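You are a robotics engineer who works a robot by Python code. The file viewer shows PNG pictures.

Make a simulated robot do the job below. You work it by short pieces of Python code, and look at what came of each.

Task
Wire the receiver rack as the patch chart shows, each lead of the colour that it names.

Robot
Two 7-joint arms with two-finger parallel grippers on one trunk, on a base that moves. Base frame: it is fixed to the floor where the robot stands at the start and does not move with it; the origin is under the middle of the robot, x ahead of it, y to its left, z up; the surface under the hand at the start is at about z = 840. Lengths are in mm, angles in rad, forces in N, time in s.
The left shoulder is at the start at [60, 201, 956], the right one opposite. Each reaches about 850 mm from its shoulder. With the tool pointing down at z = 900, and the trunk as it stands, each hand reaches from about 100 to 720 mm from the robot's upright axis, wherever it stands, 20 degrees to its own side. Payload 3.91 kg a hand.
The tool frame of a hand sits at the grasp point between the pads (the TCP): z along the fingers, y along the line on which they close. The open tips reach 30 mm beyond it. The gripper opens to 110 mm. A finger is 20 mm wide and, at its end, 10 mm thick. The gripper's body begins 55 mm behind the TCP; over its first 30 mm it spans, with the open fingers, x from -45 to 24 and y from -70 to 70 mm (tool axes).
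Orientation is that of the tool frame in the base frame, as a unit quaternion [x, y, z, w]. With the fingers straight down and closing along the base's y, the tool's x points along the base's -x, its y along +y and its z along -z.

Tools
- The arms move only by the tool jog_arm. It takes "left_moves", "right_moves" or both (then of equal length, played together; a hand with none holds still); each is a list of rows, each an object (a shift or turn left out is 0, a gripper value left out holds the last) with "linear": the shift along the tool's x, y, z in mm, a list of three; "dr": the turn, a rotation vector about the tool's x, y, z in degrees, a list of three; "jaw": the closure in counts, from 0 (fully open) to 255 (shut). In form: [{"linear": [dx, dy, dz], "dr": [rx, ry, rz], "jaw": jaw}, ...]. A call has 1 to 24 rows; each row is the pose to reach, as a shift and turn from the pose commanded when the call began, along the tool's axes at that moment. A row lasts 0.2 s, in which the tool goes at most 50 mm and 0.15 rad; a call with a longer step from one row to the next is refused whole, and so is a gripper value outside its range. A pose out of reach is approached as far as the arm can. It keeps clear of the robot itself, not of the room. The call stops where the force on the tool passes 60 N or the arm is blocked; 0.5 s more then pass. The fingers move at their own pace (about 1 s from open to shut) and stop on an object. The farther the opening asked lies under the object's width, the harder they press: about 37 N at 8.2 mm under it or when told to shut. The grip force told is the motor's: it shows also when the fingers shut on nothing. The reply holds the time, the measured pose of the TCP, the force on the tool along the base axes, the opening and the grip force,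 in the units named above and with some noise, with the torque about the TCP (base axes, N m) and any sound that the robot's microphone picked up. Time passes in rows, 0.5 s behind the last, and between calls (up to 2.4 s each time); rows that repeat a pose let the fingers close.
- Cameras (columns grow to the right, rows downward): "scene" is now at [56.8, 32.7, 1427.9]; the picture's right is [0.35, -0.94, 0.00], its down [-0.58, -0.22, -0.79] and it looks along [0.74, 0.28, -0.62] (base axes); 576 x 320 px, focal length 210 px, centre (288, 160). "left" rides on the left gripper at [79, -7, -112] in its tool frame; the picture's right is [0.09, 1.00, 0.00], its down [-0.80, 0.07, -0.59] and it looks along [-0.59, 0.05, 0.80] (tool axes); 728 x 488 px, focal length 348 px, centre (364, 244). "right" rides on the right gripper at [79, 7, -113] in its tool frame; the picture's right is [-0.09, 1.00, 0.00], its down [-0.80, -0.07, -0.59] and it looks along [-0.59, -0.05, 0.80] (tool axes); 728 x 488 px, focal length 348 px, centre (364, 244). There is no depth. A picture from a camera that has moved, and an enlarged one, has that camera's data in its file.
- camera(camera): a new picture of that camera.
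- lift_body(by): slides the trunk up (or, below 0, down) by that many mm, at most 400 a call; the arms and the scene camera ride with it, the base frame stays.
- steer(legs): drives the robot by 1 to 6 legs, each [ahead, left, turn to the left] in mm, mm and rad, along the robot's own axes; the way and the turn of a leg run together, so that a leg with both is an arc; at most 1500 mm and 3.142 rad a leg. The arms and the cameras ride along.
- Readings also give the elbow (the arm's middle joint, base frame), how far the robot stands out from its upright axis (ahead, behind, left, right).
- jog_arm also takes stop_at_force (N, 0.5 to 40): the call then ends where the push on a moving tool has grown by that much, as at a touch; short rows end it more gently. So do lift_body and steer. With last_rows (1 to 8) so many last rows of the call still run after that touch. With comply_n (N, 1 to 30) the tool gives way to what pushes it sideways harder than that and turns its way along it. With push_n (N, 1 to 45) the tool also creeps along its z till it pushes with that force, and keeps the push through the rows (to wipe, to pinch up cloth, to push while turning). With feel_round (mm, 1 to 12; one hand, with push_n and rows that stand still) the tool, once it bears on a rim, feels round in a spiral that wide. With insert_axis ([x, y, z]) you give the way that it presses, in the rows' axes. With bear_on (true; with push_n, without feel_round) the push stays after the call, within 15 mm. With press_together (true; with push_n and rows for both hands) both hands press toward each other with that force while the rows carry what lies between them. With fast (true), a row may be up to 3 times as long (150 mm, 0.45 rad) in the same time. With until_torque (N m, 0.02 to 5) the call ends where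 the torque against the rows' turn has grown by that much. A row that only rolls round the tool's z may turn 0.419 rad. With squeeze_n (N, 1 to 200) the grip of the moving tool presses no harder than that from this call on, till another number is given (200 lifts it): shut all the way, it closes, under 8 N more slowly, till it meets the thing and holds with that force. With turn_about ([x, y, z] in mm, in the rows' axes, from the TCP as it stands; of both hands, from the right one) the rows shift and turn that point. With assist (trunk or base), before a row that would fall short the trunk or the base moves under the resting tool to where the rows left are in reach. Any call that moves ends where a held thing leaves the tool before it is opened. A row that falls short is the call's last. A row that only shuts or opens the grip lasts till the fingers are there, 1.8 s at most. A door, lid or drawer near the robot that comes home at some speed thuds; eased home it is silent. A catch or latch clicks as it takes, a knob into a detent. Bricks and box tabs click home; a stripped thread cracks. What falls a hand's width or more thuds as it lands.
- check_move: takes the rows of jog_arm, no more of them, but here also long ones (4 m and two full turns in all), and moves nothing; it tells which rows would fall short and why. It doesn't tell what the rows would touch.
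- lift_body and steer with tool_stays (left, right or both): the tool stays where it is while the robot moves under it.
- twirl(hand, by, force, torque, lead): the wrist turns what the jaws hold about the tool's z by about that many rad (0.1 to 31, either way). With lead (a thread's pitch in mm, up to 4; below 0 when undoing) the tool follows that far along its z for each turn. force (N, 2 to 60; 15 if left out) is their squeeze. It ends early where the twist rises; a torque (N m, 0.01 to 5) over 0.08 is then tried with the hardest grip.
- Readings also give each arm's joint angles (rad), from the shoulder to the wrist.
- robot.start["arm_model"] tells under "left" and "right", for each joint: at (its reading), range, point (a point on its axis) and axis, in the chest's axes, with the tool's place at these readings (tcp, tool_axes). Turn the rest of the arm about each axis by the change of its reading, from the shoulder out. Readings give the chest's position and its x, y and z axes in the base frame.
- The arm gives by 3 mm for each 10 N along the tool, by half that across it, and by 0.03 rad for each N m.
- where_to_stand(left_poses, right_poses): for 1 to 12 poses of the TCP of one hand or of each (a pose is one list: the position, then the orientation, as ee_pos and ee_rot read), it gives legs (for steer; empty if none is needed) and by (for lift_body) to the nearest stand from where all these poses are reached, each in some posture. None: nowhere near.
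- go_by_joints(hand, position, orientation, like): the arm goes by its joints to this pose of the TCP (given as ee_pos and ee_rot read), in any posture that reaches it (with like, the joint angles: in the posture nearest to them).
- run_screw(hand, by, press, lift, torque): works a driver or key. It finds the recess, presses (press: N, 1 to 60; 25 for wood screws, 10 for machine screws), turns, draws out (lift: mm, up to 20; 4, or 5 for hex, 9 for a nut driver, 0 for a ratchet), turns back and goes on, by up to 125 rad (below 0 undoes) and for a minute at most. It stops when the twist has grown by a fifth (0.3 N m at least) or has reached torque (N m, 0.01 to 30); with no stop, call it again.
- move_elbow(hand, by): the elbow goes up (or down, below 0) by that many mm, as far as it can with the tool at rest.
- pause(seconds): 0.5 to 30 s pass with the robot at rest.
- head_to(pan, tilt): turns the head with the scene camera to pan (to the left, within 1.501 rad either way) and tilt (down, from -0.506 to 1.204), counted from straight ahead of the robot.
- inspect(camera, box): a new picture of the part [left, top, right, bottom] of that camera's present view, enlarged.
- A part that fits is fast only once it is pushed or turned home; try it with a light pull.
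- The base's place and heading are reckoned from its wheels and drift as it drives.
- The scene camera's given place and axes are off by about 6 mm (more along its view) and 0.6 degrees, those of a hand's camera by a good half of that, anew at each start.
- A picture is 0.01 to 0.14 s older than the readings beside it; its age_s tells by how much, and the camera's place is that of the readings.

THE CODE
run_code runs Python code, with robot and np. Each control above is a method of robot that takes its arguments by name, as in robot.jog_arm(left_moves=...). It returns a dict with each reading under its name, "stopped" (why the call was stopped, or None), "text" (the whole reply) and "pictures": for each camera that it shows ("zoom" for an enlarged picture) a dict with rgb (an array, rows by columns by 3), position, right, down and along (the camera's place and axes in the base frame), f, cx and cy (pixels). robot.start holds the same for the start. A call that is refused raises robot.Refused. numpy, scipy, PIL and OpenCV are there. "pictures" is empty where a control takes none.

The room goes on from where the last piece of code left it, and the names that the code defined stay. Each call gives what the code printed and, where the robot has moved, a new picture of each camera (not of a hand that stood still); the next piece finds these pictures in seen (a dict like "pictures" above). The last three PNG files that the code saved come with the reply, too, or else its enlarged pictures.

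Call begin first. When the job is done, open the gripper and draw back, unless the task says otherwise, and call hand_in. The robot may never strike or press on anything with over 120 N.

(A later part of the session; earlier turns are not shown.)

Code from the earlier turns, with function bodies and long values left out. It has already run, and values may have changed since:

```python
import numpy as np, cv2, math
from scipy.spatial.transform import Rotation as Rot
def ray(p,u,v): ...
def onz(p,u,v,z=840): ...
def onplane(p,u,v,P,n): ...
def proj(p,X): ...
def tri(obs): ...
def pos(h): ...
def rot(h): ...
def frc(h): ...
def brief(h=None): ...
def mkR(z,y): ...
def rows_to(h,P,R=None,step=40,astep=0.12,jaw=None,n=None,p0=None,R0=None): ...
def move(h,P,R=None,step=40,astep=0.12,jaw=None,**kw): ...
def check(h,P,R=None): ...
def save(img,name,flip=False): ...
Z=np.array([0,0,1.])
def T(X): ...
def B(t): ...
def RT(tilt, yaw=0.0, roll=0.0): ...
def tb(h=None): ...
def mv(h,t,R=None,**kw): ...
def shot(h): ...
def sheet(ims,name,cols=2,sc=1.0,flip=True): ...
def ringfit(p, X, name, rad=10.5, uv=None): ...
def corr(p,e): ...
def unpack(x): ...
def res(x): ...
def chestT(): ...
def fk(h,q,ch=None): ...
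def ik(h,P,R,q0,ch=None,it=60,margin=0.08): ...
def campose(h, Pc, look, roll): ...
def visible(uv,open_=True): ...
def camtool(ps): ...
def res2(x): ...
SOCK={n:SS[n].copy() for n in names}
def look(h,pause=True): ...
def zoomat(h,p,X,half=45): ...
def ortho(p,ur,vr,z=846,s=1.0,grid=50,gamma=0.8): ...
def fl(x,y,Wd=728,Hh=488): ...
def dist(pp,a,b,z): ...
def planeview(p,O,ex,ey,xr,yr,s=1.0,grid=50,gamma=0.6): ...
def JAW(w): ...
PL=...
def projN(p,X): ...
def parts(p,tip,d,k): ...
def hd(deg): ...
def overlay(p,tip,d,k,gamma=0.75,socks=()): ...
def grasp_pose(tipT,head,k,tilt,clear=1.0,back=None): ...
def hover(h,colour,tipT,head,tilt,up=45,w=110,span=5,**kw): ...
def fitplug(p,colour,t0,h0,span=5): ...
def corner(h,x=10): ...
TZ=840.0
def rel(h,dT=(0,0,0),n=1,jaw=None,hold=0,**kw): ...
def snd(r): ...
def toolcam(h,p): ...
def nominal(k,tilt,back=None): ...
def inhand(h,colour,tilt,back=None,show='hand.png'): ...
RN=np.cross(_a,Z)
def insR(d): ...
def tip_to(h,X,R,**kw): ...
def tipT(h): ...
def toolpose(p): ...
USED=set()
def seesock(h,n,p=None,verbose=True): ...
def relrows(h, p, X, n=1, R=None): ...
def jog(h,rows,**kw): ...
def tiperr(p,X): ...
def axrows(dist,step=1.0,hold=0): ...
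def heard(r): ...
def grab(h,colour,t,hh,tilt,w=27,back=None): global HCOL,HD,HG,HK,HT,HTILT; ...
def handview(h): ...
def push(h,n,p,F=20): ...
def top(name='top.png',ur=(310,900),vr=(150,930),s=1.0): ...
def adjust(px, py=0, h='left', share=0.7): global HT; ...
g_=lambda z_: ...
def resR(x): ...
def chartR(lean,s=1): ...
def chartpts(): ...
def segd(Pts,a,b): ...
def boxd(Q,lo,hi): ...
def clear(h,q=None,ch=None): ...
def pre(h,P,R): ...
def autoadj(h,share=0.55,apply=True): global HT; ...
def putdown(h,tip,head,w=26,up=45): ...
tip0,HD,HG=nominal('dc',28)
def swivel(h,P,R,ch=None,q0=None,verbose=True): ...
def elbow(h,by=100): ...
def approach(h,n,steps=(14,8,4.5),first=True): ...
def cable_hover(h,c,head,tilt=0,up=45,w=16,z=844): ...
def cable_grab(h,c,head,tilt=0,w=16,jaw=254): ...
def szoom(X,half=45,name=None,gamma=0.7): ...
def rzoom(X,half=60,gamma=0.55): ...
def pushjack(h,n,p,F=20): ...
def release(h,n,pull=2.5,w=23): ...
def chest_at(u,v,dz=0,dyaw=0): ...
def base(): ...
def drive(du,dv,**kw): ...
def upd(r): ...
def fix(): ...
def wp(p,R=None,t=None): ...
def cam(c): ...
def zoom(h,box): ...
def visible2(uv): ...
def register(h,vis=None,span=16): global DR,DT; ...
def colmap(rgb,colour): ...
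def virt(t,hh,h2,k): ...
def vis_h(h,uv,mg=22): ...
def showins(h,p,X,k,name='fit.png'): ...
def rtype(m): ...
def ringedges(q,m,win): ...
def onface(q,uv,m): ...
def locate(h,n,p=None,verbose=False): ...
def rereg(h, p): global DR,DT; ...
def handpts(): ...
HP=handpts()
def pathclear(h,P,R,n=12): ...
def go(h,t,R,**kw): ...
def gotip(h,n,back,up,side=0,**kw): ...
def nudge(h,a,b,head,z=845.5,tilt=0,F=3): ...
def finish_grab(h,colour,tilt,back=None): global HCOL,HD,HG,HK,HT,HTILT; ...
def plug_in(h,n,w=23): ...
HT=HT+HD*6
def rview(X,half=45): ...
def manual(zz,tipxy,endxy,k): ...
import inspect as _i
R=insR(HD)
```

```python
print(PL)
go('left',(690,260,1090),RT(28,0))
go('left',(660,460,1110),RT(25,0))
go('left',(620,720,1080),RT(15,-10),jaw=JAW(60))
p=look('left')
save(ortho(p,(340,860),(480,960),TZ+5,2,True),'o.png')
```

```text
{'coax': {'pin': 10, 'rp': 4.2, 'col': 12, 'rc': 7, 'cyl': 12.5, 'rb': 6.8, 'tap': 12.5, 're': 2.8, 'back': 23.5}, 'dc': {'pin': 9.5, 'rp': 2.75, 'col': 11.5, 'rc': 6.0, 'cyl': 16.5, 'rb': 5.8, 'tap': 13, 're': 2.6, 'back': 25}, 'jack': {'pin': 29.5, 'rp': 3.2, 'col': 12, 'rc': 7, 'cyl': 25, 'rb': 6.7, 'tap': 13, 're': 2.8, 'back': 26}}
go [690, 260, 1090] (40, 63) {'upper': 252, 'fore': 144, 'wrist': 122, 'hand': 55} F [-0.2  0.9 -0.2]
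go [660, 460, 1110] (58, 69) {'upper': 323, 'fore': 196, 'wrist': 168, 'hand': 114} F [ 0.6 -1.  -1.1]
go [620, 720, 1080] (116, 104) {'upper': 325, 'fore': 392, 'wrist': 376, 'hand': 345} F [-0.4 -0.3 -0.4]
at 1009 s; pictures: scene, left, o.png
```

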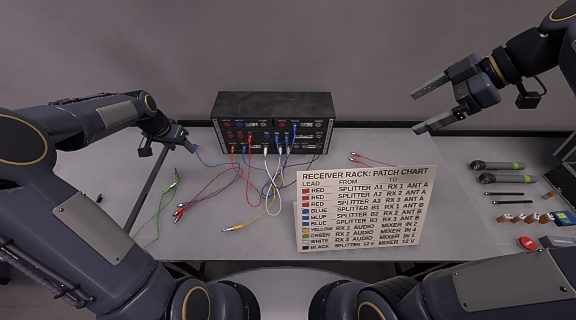

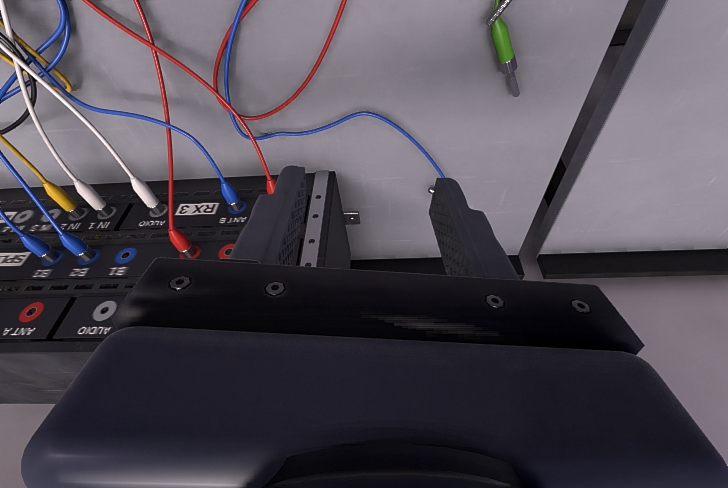

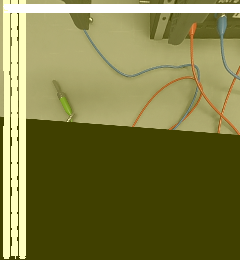

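```python
go('left',(450,760,1060),RT(0,0),jaw=JAW(110))
p=look('left')
save(ortho(p,(340,860),(480,960),TZ+5,0.6,50),'o.png')
```

```text
go [450, 760, 1060] (346, 151) {'upper': 325, 'fore': 411, 'wrist': 396, 'hand': 367} F [0.5 0.5 0.2]
at 1010 s; pictures: scene, left, o.png
```

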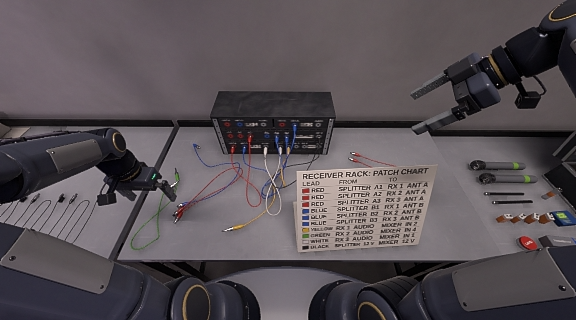

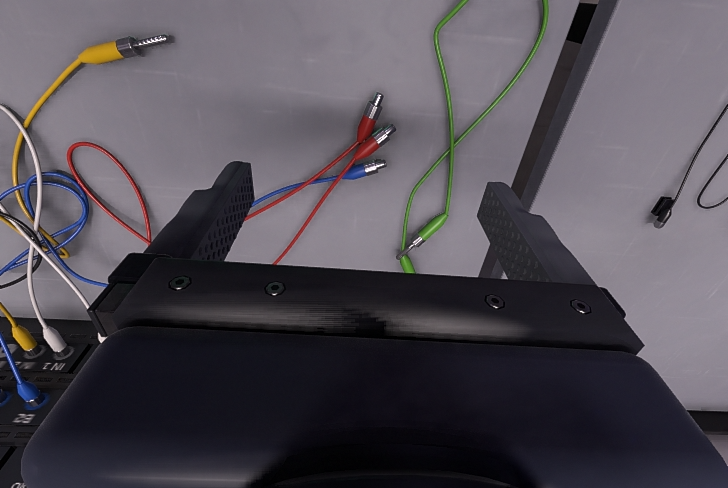

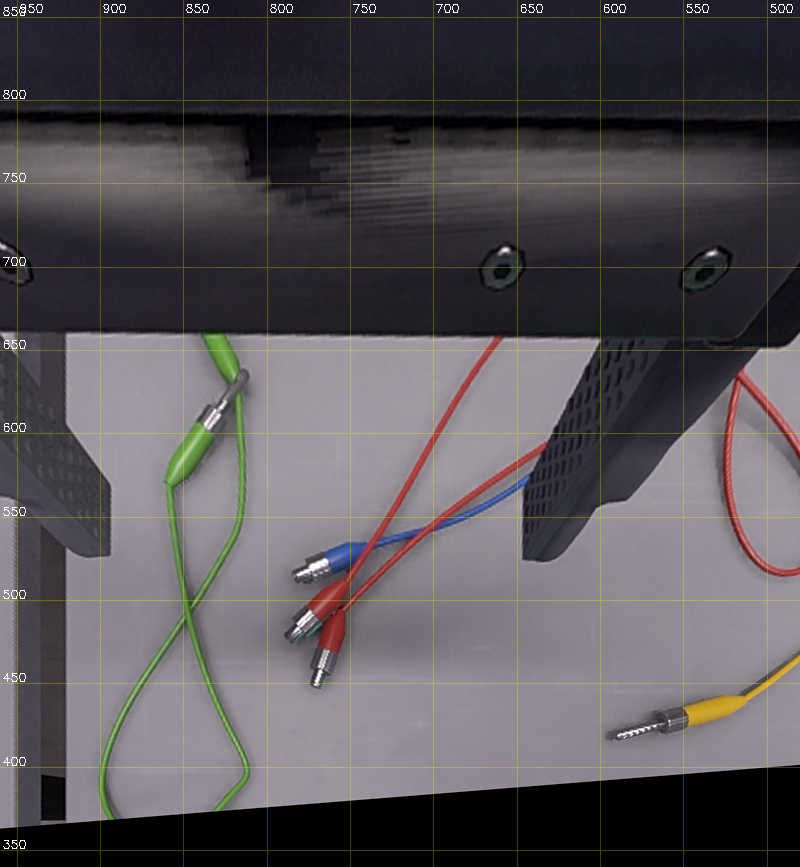

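```python
pre('left',*[(P_+Z*55,R_) for P_,R_ in [grasp_pose((636,813,847),-34,'jack',28)]][0])
t,hh=hover('left','green',(636,813,847),-34,28,up=55,w=40,span=8)
```

```text
pre True [0.85, 0.69, 0.16, 1.46, 0.2, 0.67, -1.55] {'upper': 325, 'fore': 495, 'wrist': 514, 'hand': 474}
plug [631.8 812.2 847. ] -37.3
left T [585.9 846.9 926.5] z [0.389, -0.26, -0.884] y [0.56, 0.829, 0.003] F [-0.2  0.1  0.1] w 40.4 gf 0.0 q [0.86, 0.69, 0.18, 1.48, 0.18, 0.66, -1.54] elb [ 297.9  810.2 1321.2]
at 1013 s; pictures: scene, left, fit.png
```

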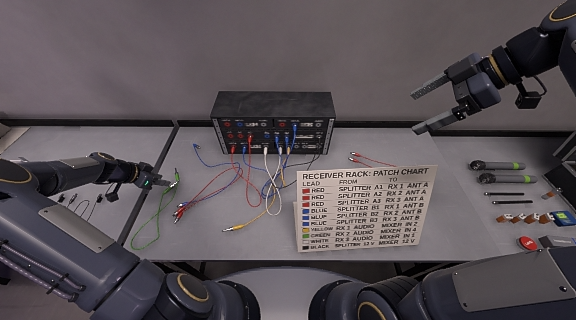

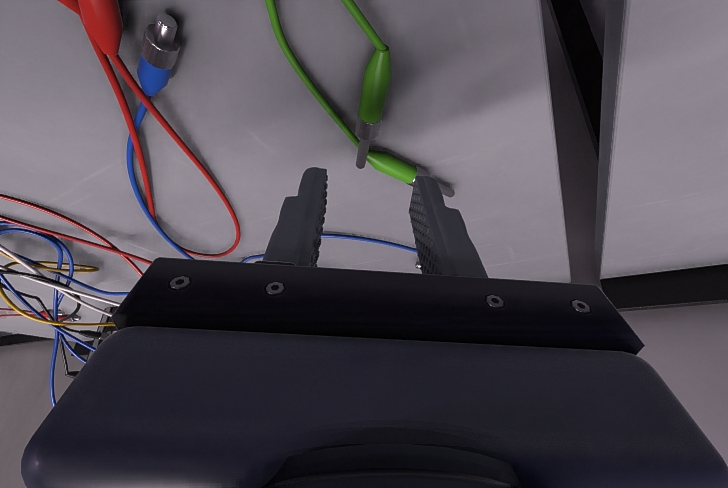

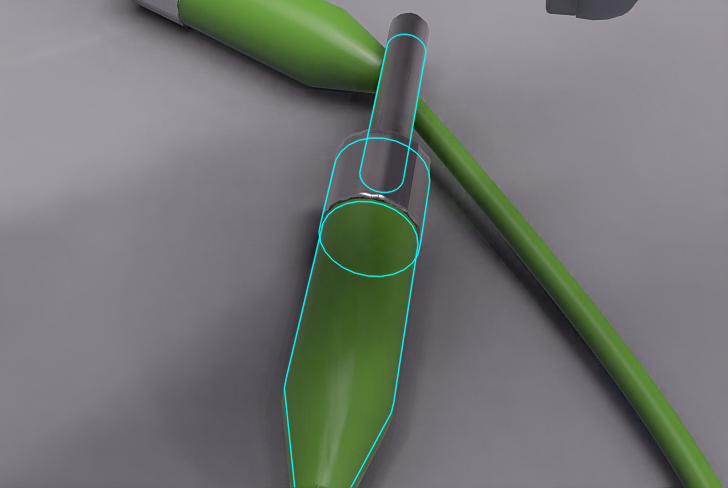

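```python
ok=grab('left','green',t,hh,28,w=27); print(ok)
if ok:
    putdown('left',(608,836),-33,w=26,up=50)
    t,hh=hover('left','green',(608,836,847),-33,28,up=55,w=40,span=8)
```

```text
stopped: stopped in row 8 (left hand): the force on the tool changed by as much as was asked; the commanded pose now lies on the row's line, as far along as the tool got
touch at [586.4 845.6 839.2] aim [587.6 845.8 840. ]
width 12.2
width 12.2 F [-1.3 -0.3 -0.4]
True
stopped: stopped in row 6 (left hand): the force on the tool changed by as much as was asked; the commanded pose now lies on the row's line, as far along as the tool got
down at [561.9 867.  838.6]
plug [608.2 836.9 847. ] -32.7
left T [557.9 869.5 925.2] z [0.395, -0.253, -0.883] y [0.542, 0.84, 0.002] F [-0.5 -0.5 -0.2] w 40.2 gf 0.1 q [0.96, 0.66, 0.22, 1.5, 0.18, 0.67, -1.59] elb [ 279.   817.1 1328.5]
at 1027 s; pictures: scene, left, hand.png, fit.png
```

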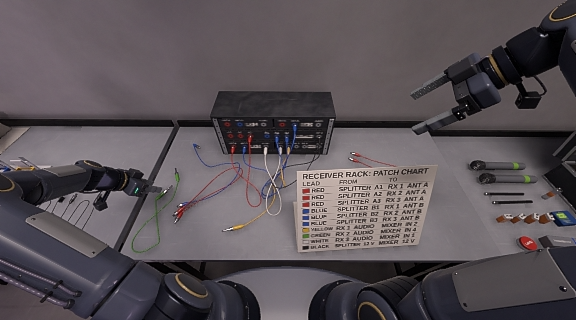

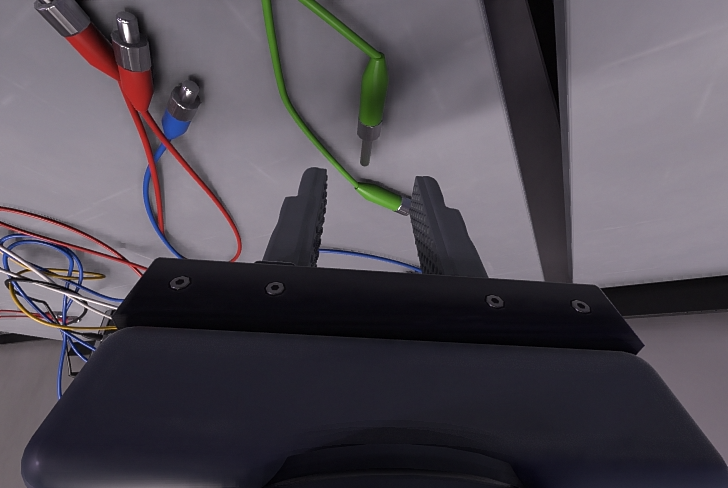

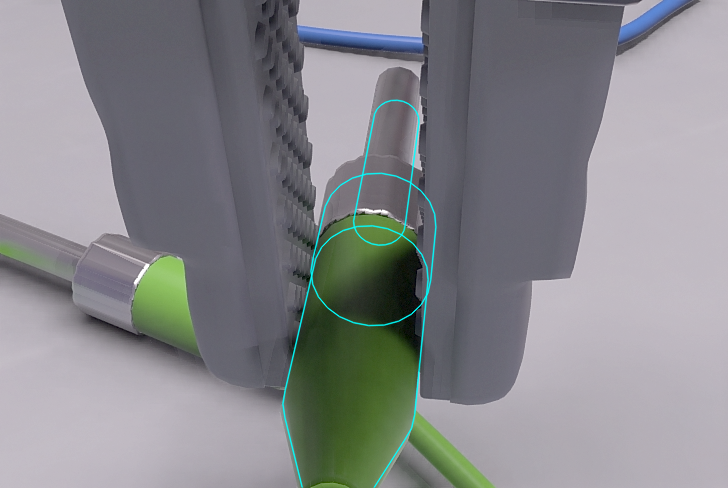

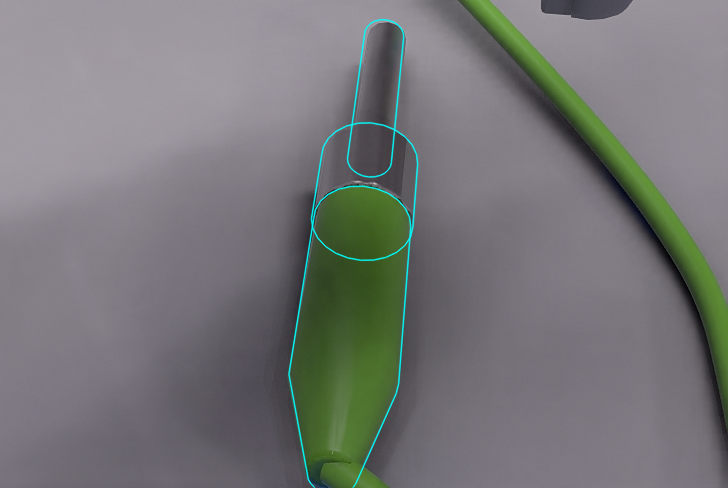

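```python
ok=grab('left','green',t,hh,28,w=27); print(ok)
if ok: autoadj('left')
```

```text
stopped: stopped in row 7 (left hand): the force on the tool changed by as much as was asked; the commanded pose now lies on the row's line, as far along as the tool got
touch at [560.6 867.1 839.9] aim [561.4 866.8 840. ]
width 12.3
width 12.3 F [ 0.4 -0.2 -0.5]
True
auto shift -0.35 contrast 1.0 0.0
at 1034 s; pictures: scene, left, hand.png
```

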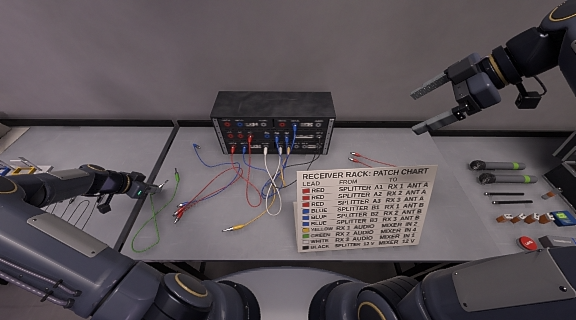

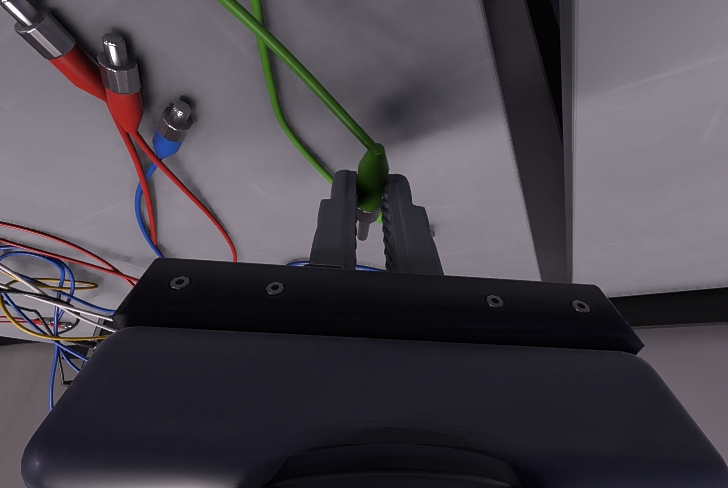

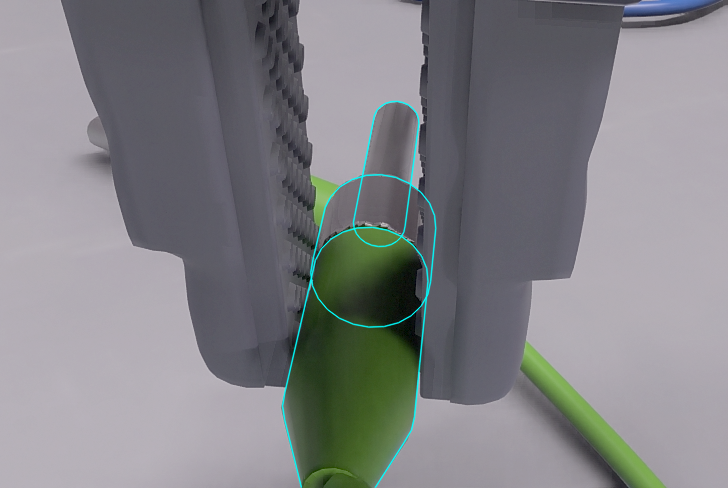

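```python
R=insR(HD)
go('left',(590,840,1060),RT(28,-25),stop_at_force=3)
go('left',(600,800,1220),RT(28,-10),stop_at_force=3)
save(look('scene')['rgb'],'s1.png')
go('left',(630,600,1180),R,stop_at_force=3)
elbow('left',60)
```

```text
go [590, 840, 1060] (457, 231) {'upper': 325, 'fore': 498, 'wrist': 500, 'hand': 456} F [-0.2  0.3  0.1]
go [600, 800, 1220] (447, 219) {'upper': 324, 'fore': 503, 'wrist': 493, 'hand': 446} F [-0.2 -0.3 -0.3]
go [630, 600, 1180] (250, 161) {'upper': 324, 'fore': 329, 'wrist': 299, 'hand': 251} F [-0.7  0.8 -0.3]
elbow [ 236.1  628.3 1459.3] [-0.61, 0.28, -0.6, 1.67, -0.26, 0.77, 0.12] {'upper': 324, 'fore': 328, 'wrist': 299, 'hand': 251} None
at 1059 s; pictures: scene, left, s1.png
```

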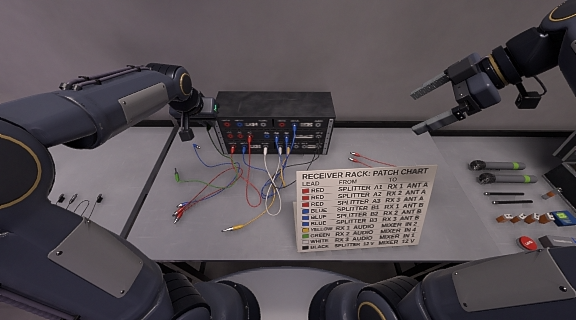

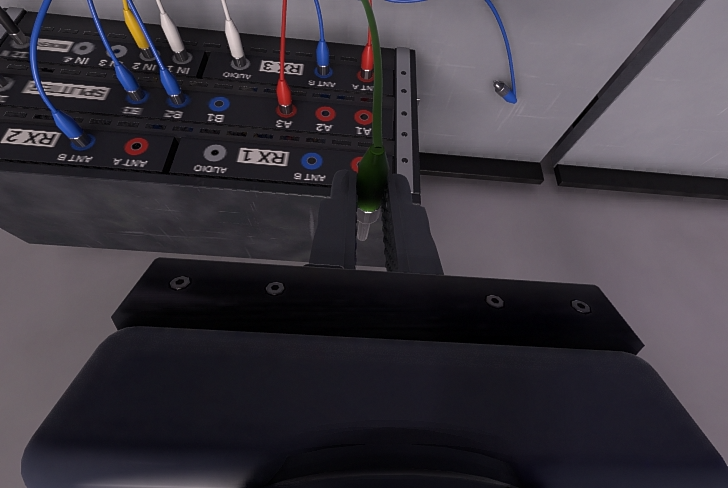

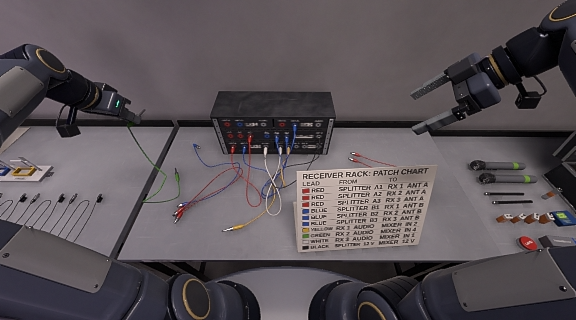

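```python
go('left',(660,460,1100),R,stop_at_force=2.5)
elbow('left',60)
go('left',(675,350,1075),R,stop_at_force=2.5)
elbow('left',60)
go('left',(675,285,1045),R,stop_at_force=2.5)
elbow('left',60)
save(look('right')['rgb'],'r.png')
```

```text
go [660, 460, 1100] (107, 101) {'upper': 322, 'fore': 183, 'wrist': 159, 'hand': 107} F [ 0.6 -1.4 -0.5]
elbow [ 305.6  532.5 1438.4] [-0.76, 0.62, -0.56, 1.65, -0.26, 0.58, 0.44] {'upper': 323, 'fore': 184, 'wrist': 160, 'hand': 107} None
go [675, 350, 1075] (42, 84) {'upper': 286, 'fore': 131, 'wrist': 109, 'hand': 42} F [ 0.2 -0.4  0. ]
elbow [ 323.6  457.  1408.6] [-0.87, 0.86, -0.53, 1.46, -0.22, 0.64, 0.61] {'upper': 286, 'fore': 130, 'wrist': 108, 'hand': 42} None
go [675, 285, 1045] (24, 84) {'upper': 253, 'fore': 100, 'wrist': 88, 'hand': 24} F [-0.1 -0.3 -0.2]
elbow [ 336.1  411.2 1379.6] [-0.92, 1.02, -0.52, 1.34, -0.19, 0.65, 0.72] {'upper': 253, 'fore': 100, 'wrist': 88, 'hand': 24} None
at 1077 s; pictures: scene, left, r.png
```

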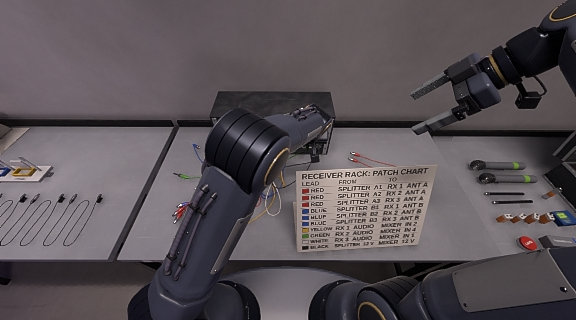

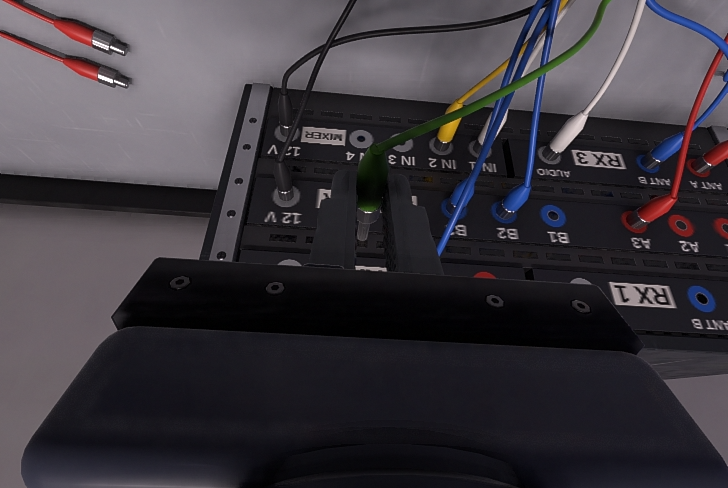

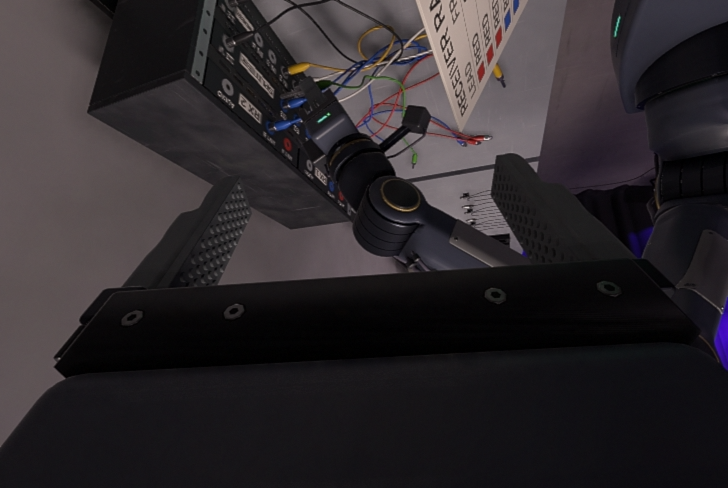

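```python
print(HP.min(0),HP.max(0), HT, HD)
KS={'R1A':'coax','R1B':'coax','R2A':'coax','R2B':'coax','R3A':'coax','R3B':'coax','A1':'coax','A2':'coax','A3':'coax','B1':'coax','B2':'coax','B3':'coax','S12':'dc','M12':'dc'}
def plugclear(n,R,ht,kind,used=None):
    P=SOCK[n]+RN*PL[kind]['pin']-R.apply(ht); out={}
    for m in (used or USED):
        k=PL[KS.get(m,'jack')]; s=np.linspace(0,k['col']+k['cyl']+k['tap'],16)
        rr=np.interp(s,[0,k['col']+k['cyl'],s[-1]],[k['rb'],k['rb'],k['re']])
        Q=(SOCK[m]-s[:,None]*RN-P)@R.as_matrix()
        d=min(min(boxd(q[None],[-45,-56,-135],[26,56,-55]),boxd(q[None],[-11,-22,-55],[11,22,30]))-r_ for q,r_ in zip(Q,rr))
        if d<25: out[m]=round(d,1)
    return out
for ro in(0,4,8,12):
    print(ro,plugclear('IN4',Rot.from_rotvec(RN*math.radians(ro))*insR(HD),HT,'jack'))
p=look('right'); save(zoomat('right',p,pos('left')-rot('left').apply([0,0,60]),110)['rgb'],'z.png')
```

```text
[ -46.  -57. -240.] [102.  57.  30.] [-42.1   0.4  49.9] [-0.9  0.   0.5]
0 {'S12': np.float64(12.0), 'R2B': np.float64(-2.8)}
4 {'S12': np.float64(8.7), 'R2B': np.float64(-2.4)}
8 {'S12': np.float64(5.6), 'R2B': np.float64(4.7)}
12 {'S12': np.float64(2.9), 'R2B': np.float64(11.8)}
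at 1078 s; pictures: scene, z.png
```

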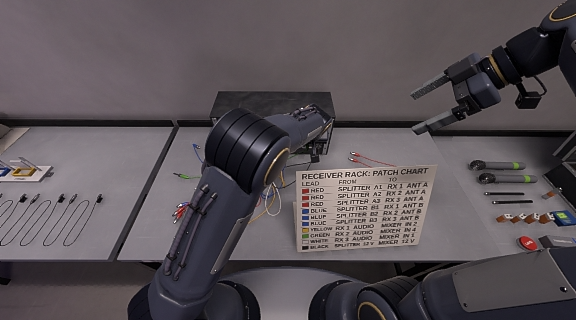

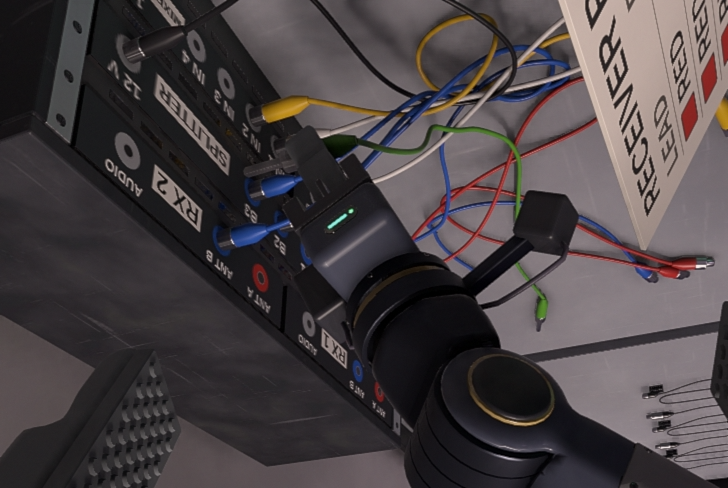

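```python
_insR0=insR; ROLL=8
def insR(d): return Rot.from_rotvec(RN*math.radians(ROLL))*_insR0(d)
gotip('left','IN4',40,75,stop_at_force=2.5)
elbow('left',50)
gotip('left','IN4',32,30,stop_at_force=2.5)
elbow('left',50)
save(look('right')['rgb'],'r.png')
```

```text
go [684.0, 281.0, 997.0] (20, 75) {'upper': 216, 'fore': 62, 'wrist': 69, 'hand': 35} F [-0.1  0.4 -0.1]
elbow [ 360.1  395.5 1345. ] [-0.87, 1.15, -0.43, 1.25, -0.44, 0.72, 0.9] {'upper': 216, 'fore': 64, 'wrist': 70, 'hand': 36} None
go [692.0, 281.0, 952.0] (37, 67) {'upper': 186, 'fore': 38, 'wrist': 58, 'hand': 53} F [ 0.1  0.8 -0.1]
elbow [ 375.7  383.6 1317. ] [-0.84, 1.24, -0.44, 1.23, -0.44, 0.64, 0.93] {'upper': 186, 'fore': 38, 'wrist': 58, 'hand': 53} None
at 1084 s; pictures: scene, left, r.png
```

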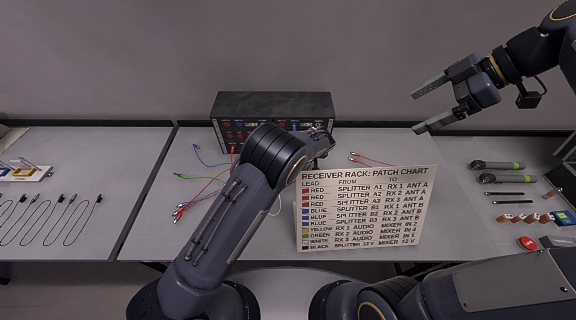

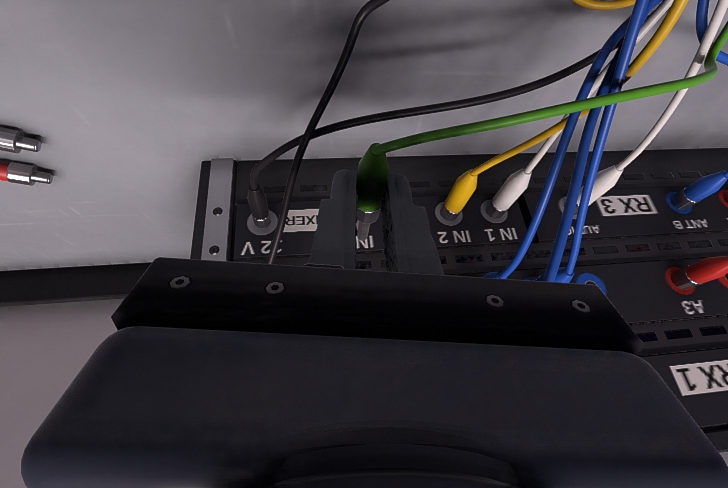

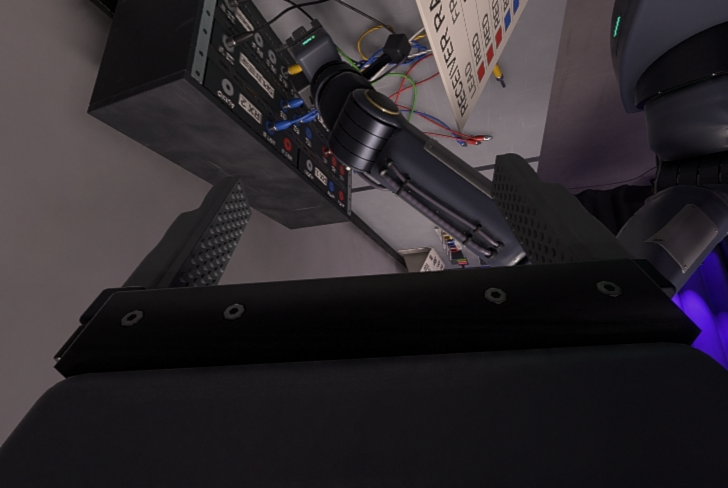

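```python
gotip('left','IN4',20,3,stop_at_force=2.5)
p=look('right'); save(zoomat('right',p,B([520,320,1110]),110)['rgb'],'z.png'); save(handview('left'),'hand.png',True)
```

```text
go [704.0, 281.0, 925.0] (55, 55) {'upper': 160, 'fore': 25, 'wrist': 64, 'hand': 56} F [-0.   1.1  0.5]
at 1086 s; pictures: scene, left, z.png, hand.png
```

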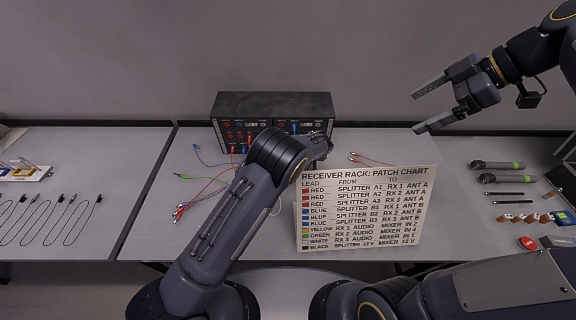

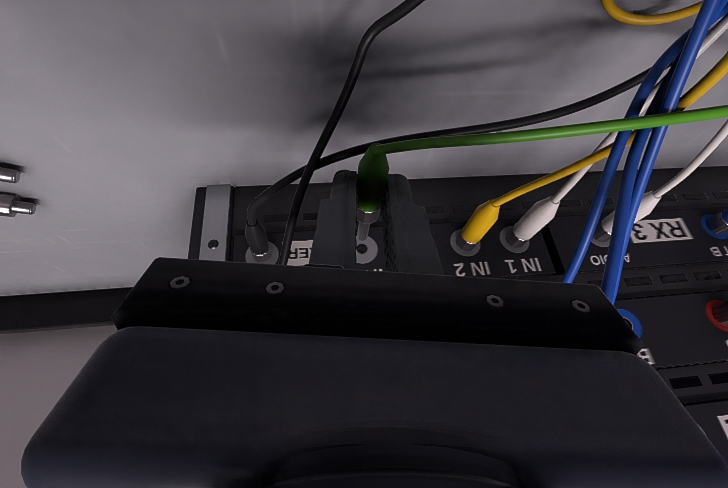

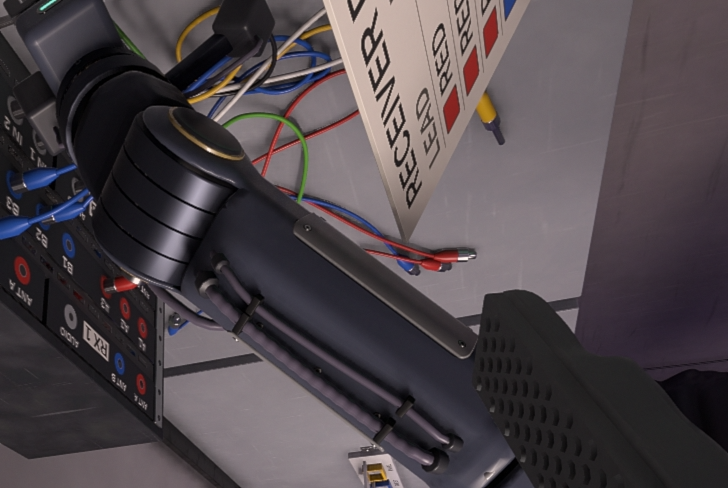

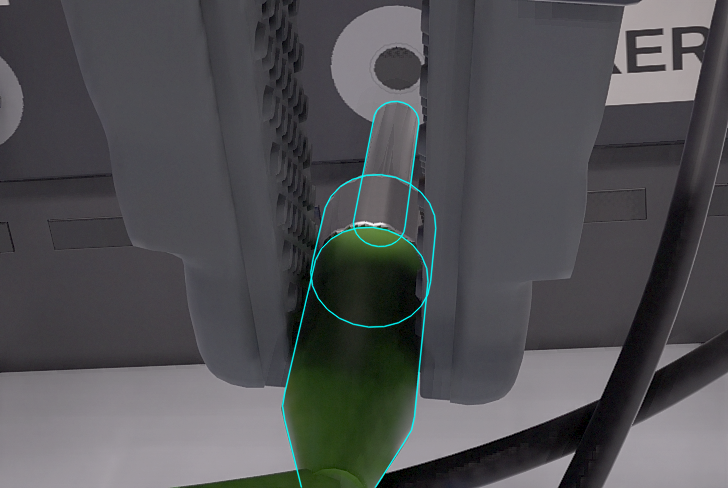

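```python
print(plug_in('left','IN4',w=22)); print(clear('left'))
```

```text
{'upper': 158, 'fore': 22, 'wrist': 63, 'hand': 53}
[-4.1 -0.1  0.3] [ 0.  -0.2  0.3]
part way [14.7  0.1  0.3] [ 0.  -0.1  0.2] F [-2.7  0.5  1. ]
SOUND ['heard: snap']
stopped: stopped in row 20 (left hand): the force on the tool changed by as much as was asked; the commanded pose now lies on the row's line, as far along as the tool got
after push [28.5  0.2  0. ] [-0.   0.2  0.1] F [-4.6  0.5  1.2] heard snap
pull test [28.4  0.2  0.1] F [ 3.  -0.8 -0.6]
True
{'upper': 198, 'fore': 62, 'wrist': 76, 'hand': 55}
at 1105 s; pictures: scene, left, in.png
```

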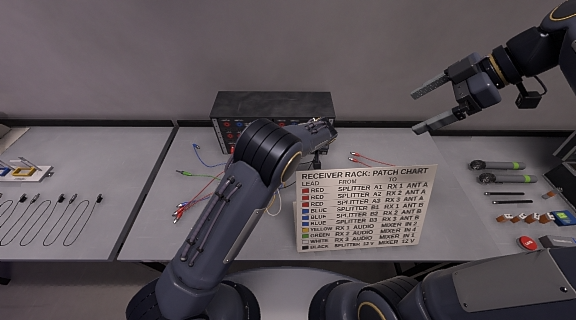

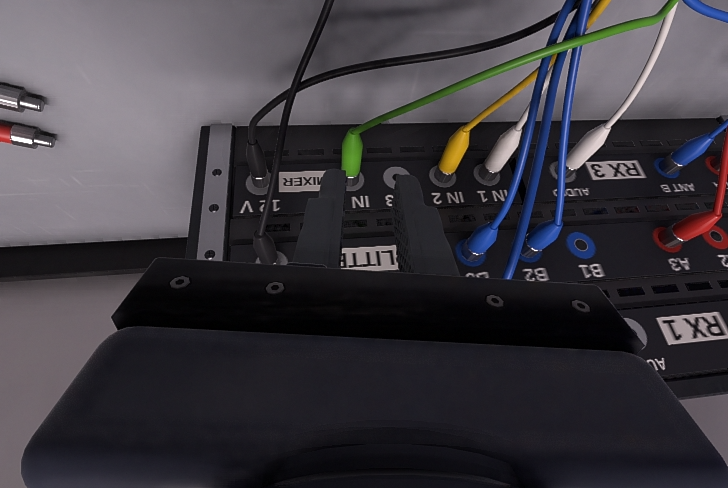

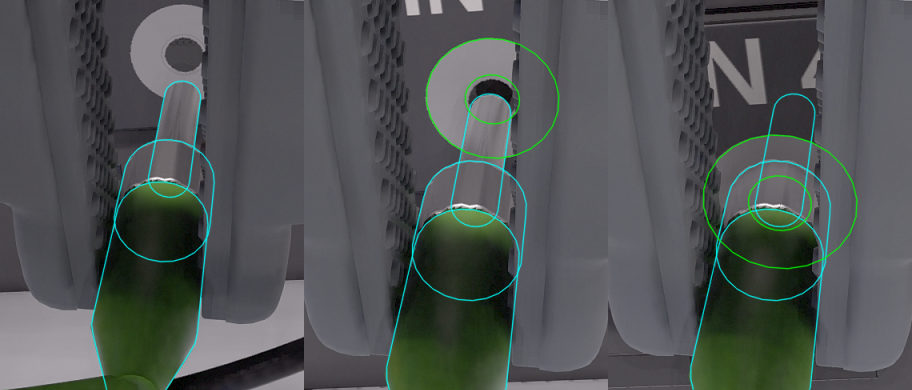

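```python
ROLL=0
go('left',(700,285,1090),RT(25,0))
go('left',(660,460,1110),RT(20,0))
go('left',(570,740,1080),RT(0,0),jaw=JAW(110))
p=look('left')
save(ortho(p,(420,860),(480,960),TZ+5,0.6,50),'o.png')
```

```text
go [700, 285, 1090] (42, 60) {'upper': 251, 'fore': 157, 'wrist': 139, 'hand': 72} F [0.7 0.7 0.5]
go [660, 460, 1110] (72, 62) {'upper': 322, 'fore': 208, 'wrist': 178, 'hand': 124} F [-0.2 -0.2 -0.2]
go [570, 740, 1080] (124, 105) {'upper': 324, 'fore': 400, 'wrist': 388, 'hand': 353} F [-0.3  0.4  0.9]
at 1110 s; pictures: scene, left, o.png
```

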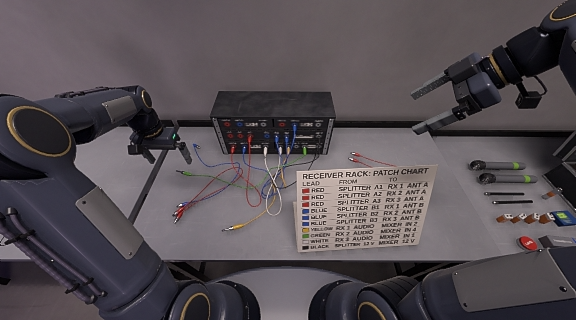

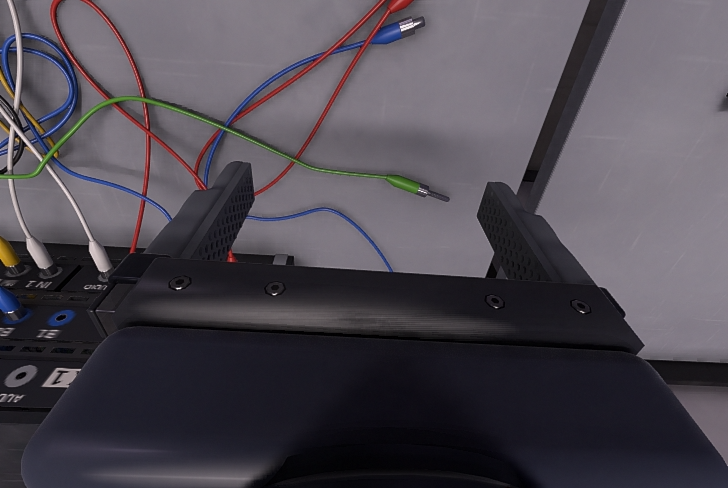

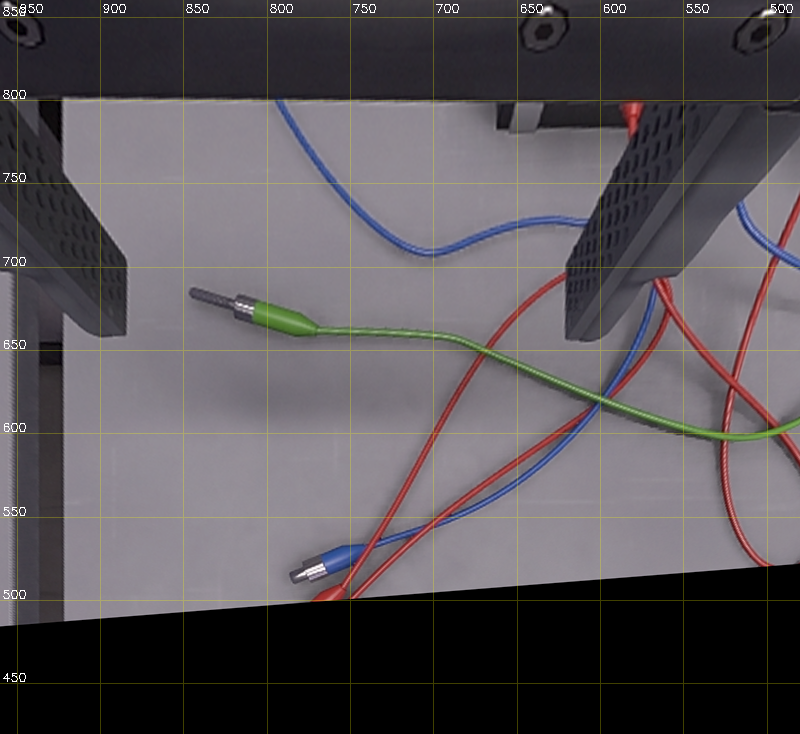

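```python
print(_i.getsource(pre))
P_,R_=grasp_pose((685,846,847),73,'jack',28)
pre('left',P_+Z*55,R_); pre('left',P_,R_)
go('left',T(P_+Z*150),RT(20,40),jaw=JAW(40))
elbow('left',60)
t,hh=hover('left','green',(685,846,847),73,28,up=55,w=40,span=8); print(clear('left'))
```

```text
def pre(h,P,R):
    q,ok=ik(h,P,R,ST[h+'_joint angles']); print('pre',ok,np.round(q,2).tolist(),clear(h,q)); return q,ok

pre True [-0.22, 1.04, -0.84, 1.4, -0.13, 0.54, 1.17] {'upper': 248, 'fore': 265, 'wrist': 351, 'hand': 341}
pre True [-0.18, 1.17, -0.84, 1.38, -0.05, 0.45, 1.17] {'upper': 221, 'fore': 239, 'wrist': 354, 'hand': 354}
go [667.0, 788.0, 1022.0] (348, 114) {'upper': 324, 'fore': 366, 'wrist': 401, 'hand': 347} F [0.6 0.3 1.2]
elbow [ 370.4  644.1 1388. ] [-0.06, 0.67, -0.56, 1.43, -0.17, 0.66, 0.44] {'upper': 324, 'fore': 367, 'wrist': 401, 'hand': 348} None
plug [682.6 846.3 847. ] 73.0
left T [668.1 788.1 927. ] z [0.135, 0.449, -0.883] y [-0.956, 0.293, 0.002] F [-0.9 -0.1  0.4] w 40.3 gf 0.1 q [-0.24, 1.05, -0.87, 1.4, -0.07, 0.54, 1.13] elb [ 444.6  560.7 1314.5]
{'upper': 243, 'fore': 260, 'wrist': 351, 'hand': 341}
at 1115 s; pictures: scene, left, fit.png
```

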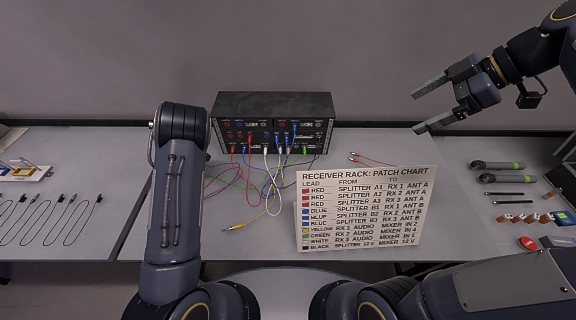

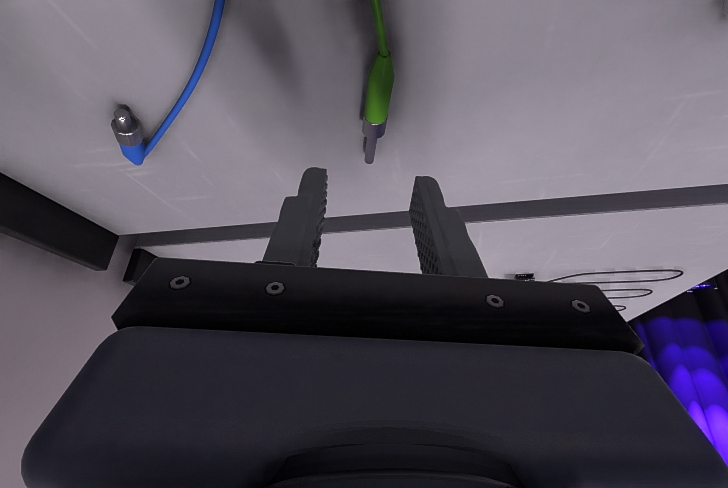

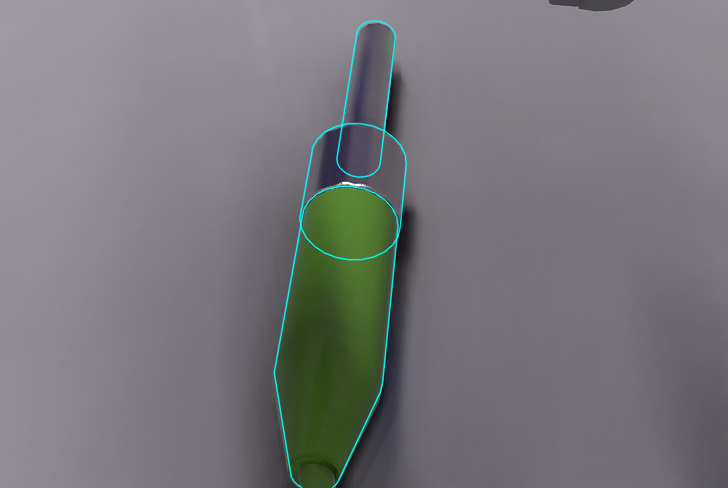

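```python
ok=grab('left','green',t,hh,28,w=27); print(ok)
if ok:
    autoadj('left'); R=insR(HD)
    go('left',(650,730,1000),RT(28,50),stop_at_force=2.5)
    go('left',(640,620,1110),RT(28,15),stop_at_force=2.5)
    elbow('left',60)
    go('left',(660,460,1140),R,stop_at_force=2.5)
    elbow('left',60)
    save(look('right')['rgb'],'r.png')
```

```text
stopped: stopped in row 7 (left hand): the force on the tool changed by as much as was asked; the commanded pose now lies on the row's line, as far along as the tool got
touch at [666.3 793.8 840.9] aim [666.4 793.2 840. ]
width 12.2
width 12.2 F [ 0.6  0.2 -0.5]
True
auto shift -2.55 contrast 1.0 0.0
go [650, 730, 1000] (269, 93) {'upper': 297, 'fore': 285, 'wrist': 307, 'hand': 270} F [-0.7 -0.1 -0.2]
go [640, 620, 1110] (227, 93) {'upper': 324, 'fore': 282, 'wrist': 270, 'hand': 227} F [ 0.6 -0.1  0.2]
elbow [ 276.6  600.7 1447.3] [-0.57, 0.43, -0.64, 1.74, -0.36, 0.59, 0.45] {'upper': 324, 'fore': 281, 'wrist': 269, 'hand': 226} None
go [660, 460, 1140] (128, 113) {'upper': 324, 'fore': 215, 'wrist': 184, 'hand': 128} F [-0.4 -0.3  0.8]
elbow [ 293.5  552.2 1445.7] [-0.73, 0.55, -0.49, 1.59, -0.33, 0.7, 0.48] {'upper': 324, 'fore': 215, 'wrist': 185, 'hand': 128} None
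at 1142 s; pictures: scene, left, hand.png, r.png
```

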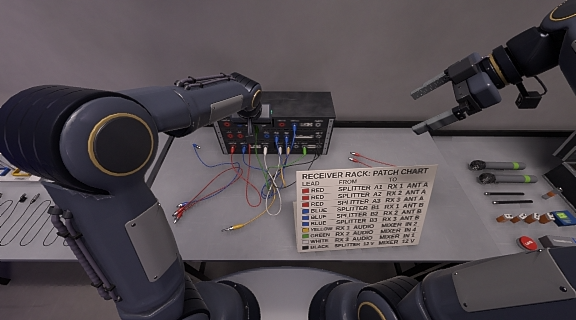

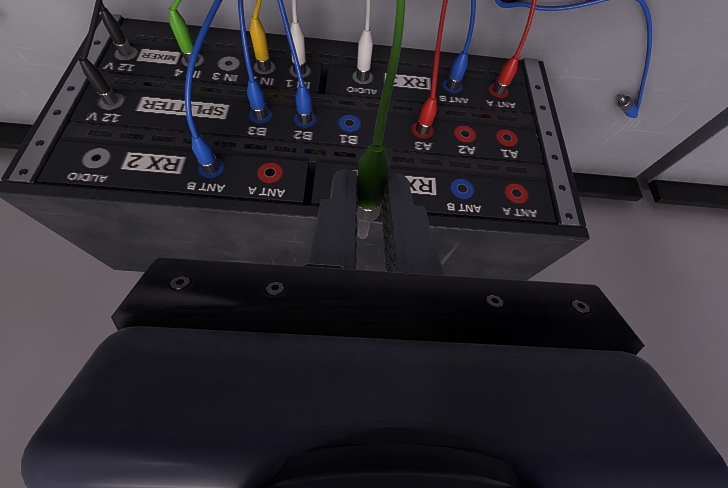

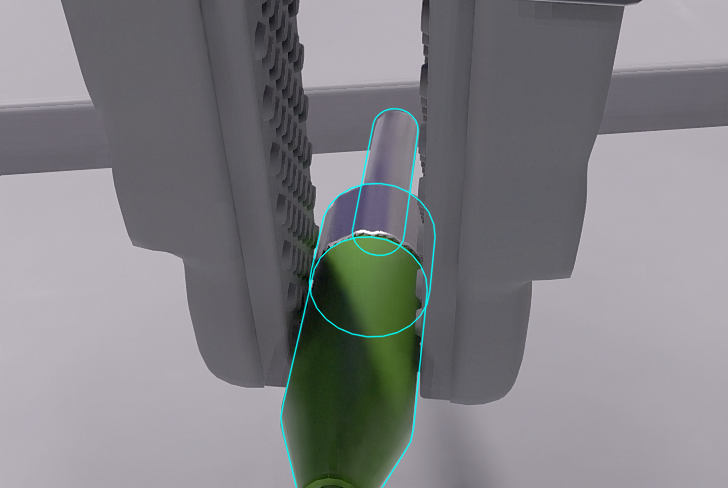

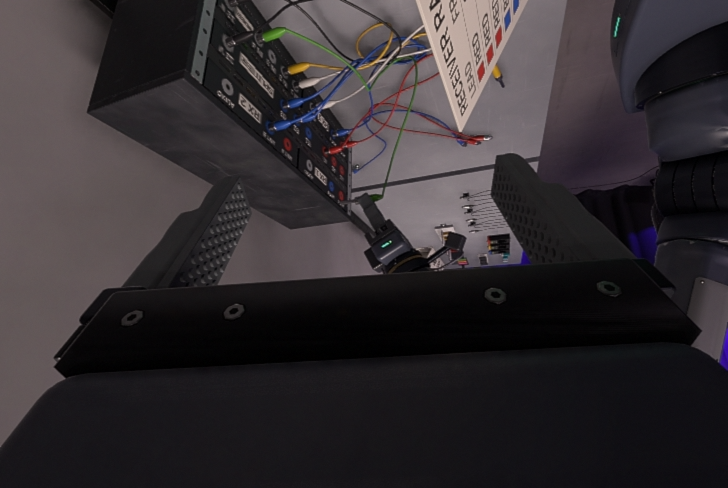

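```python
go('left',(675,330,1125),R,stop_at_force=2.5)
elbow('left',40)
gotip('left','R2U',40,30,stop_at_force=2.5)
print(plug_in('left','R2U',w=23))
save(look('right')['rgb'],'r.png')
```

```text
go [675, 330, 1125] (77, 94) {'upper': 294, 'fore': 171, 'wrist': 139, 'hand': 75} F [-0.7 -0.8  0.6]
elbow [ 317.1  469.  1416.1] [-0.87, 0.82, -0.46, 1.35, -0.3, 0.8, 0.68] {'upper': 294, 'fore': 171, 'wrist': 139, 'hand': 75} None
go [685.0, 237.0, 1082.0] (48, 74) {'upper': 243, 'fore': 136, 'wrist': 114, 'hand': 47} F [-0.1 -0.3 -0.8]
{'upper': 218, 'fore': 117, 'wrist': 113, 'hand': 49}
[-4.6 -0.1  0.2] [ 0.  -0.2 -0. ]
part way [15.1  0.   0.9] [ 0.  -0.   0.2] F [-2.6  2.2  0.2]
SOUND ['heard: snap']
stopped: stopped in row 20 (left hand): the force on the tool changed by as much as was asked; the commanded pose now lies on the row's line, as far along as the tool got
after push [27.9 -0.   0.4] [-0.   0.5  0.3] F [-6.   2.3  0.2] heard snap
pull test [27.9  0.   0.6] F [ 5.1 -0.1 -0.1]
True
at 1174 s; pictures: scene, left, in.png, r.png
```

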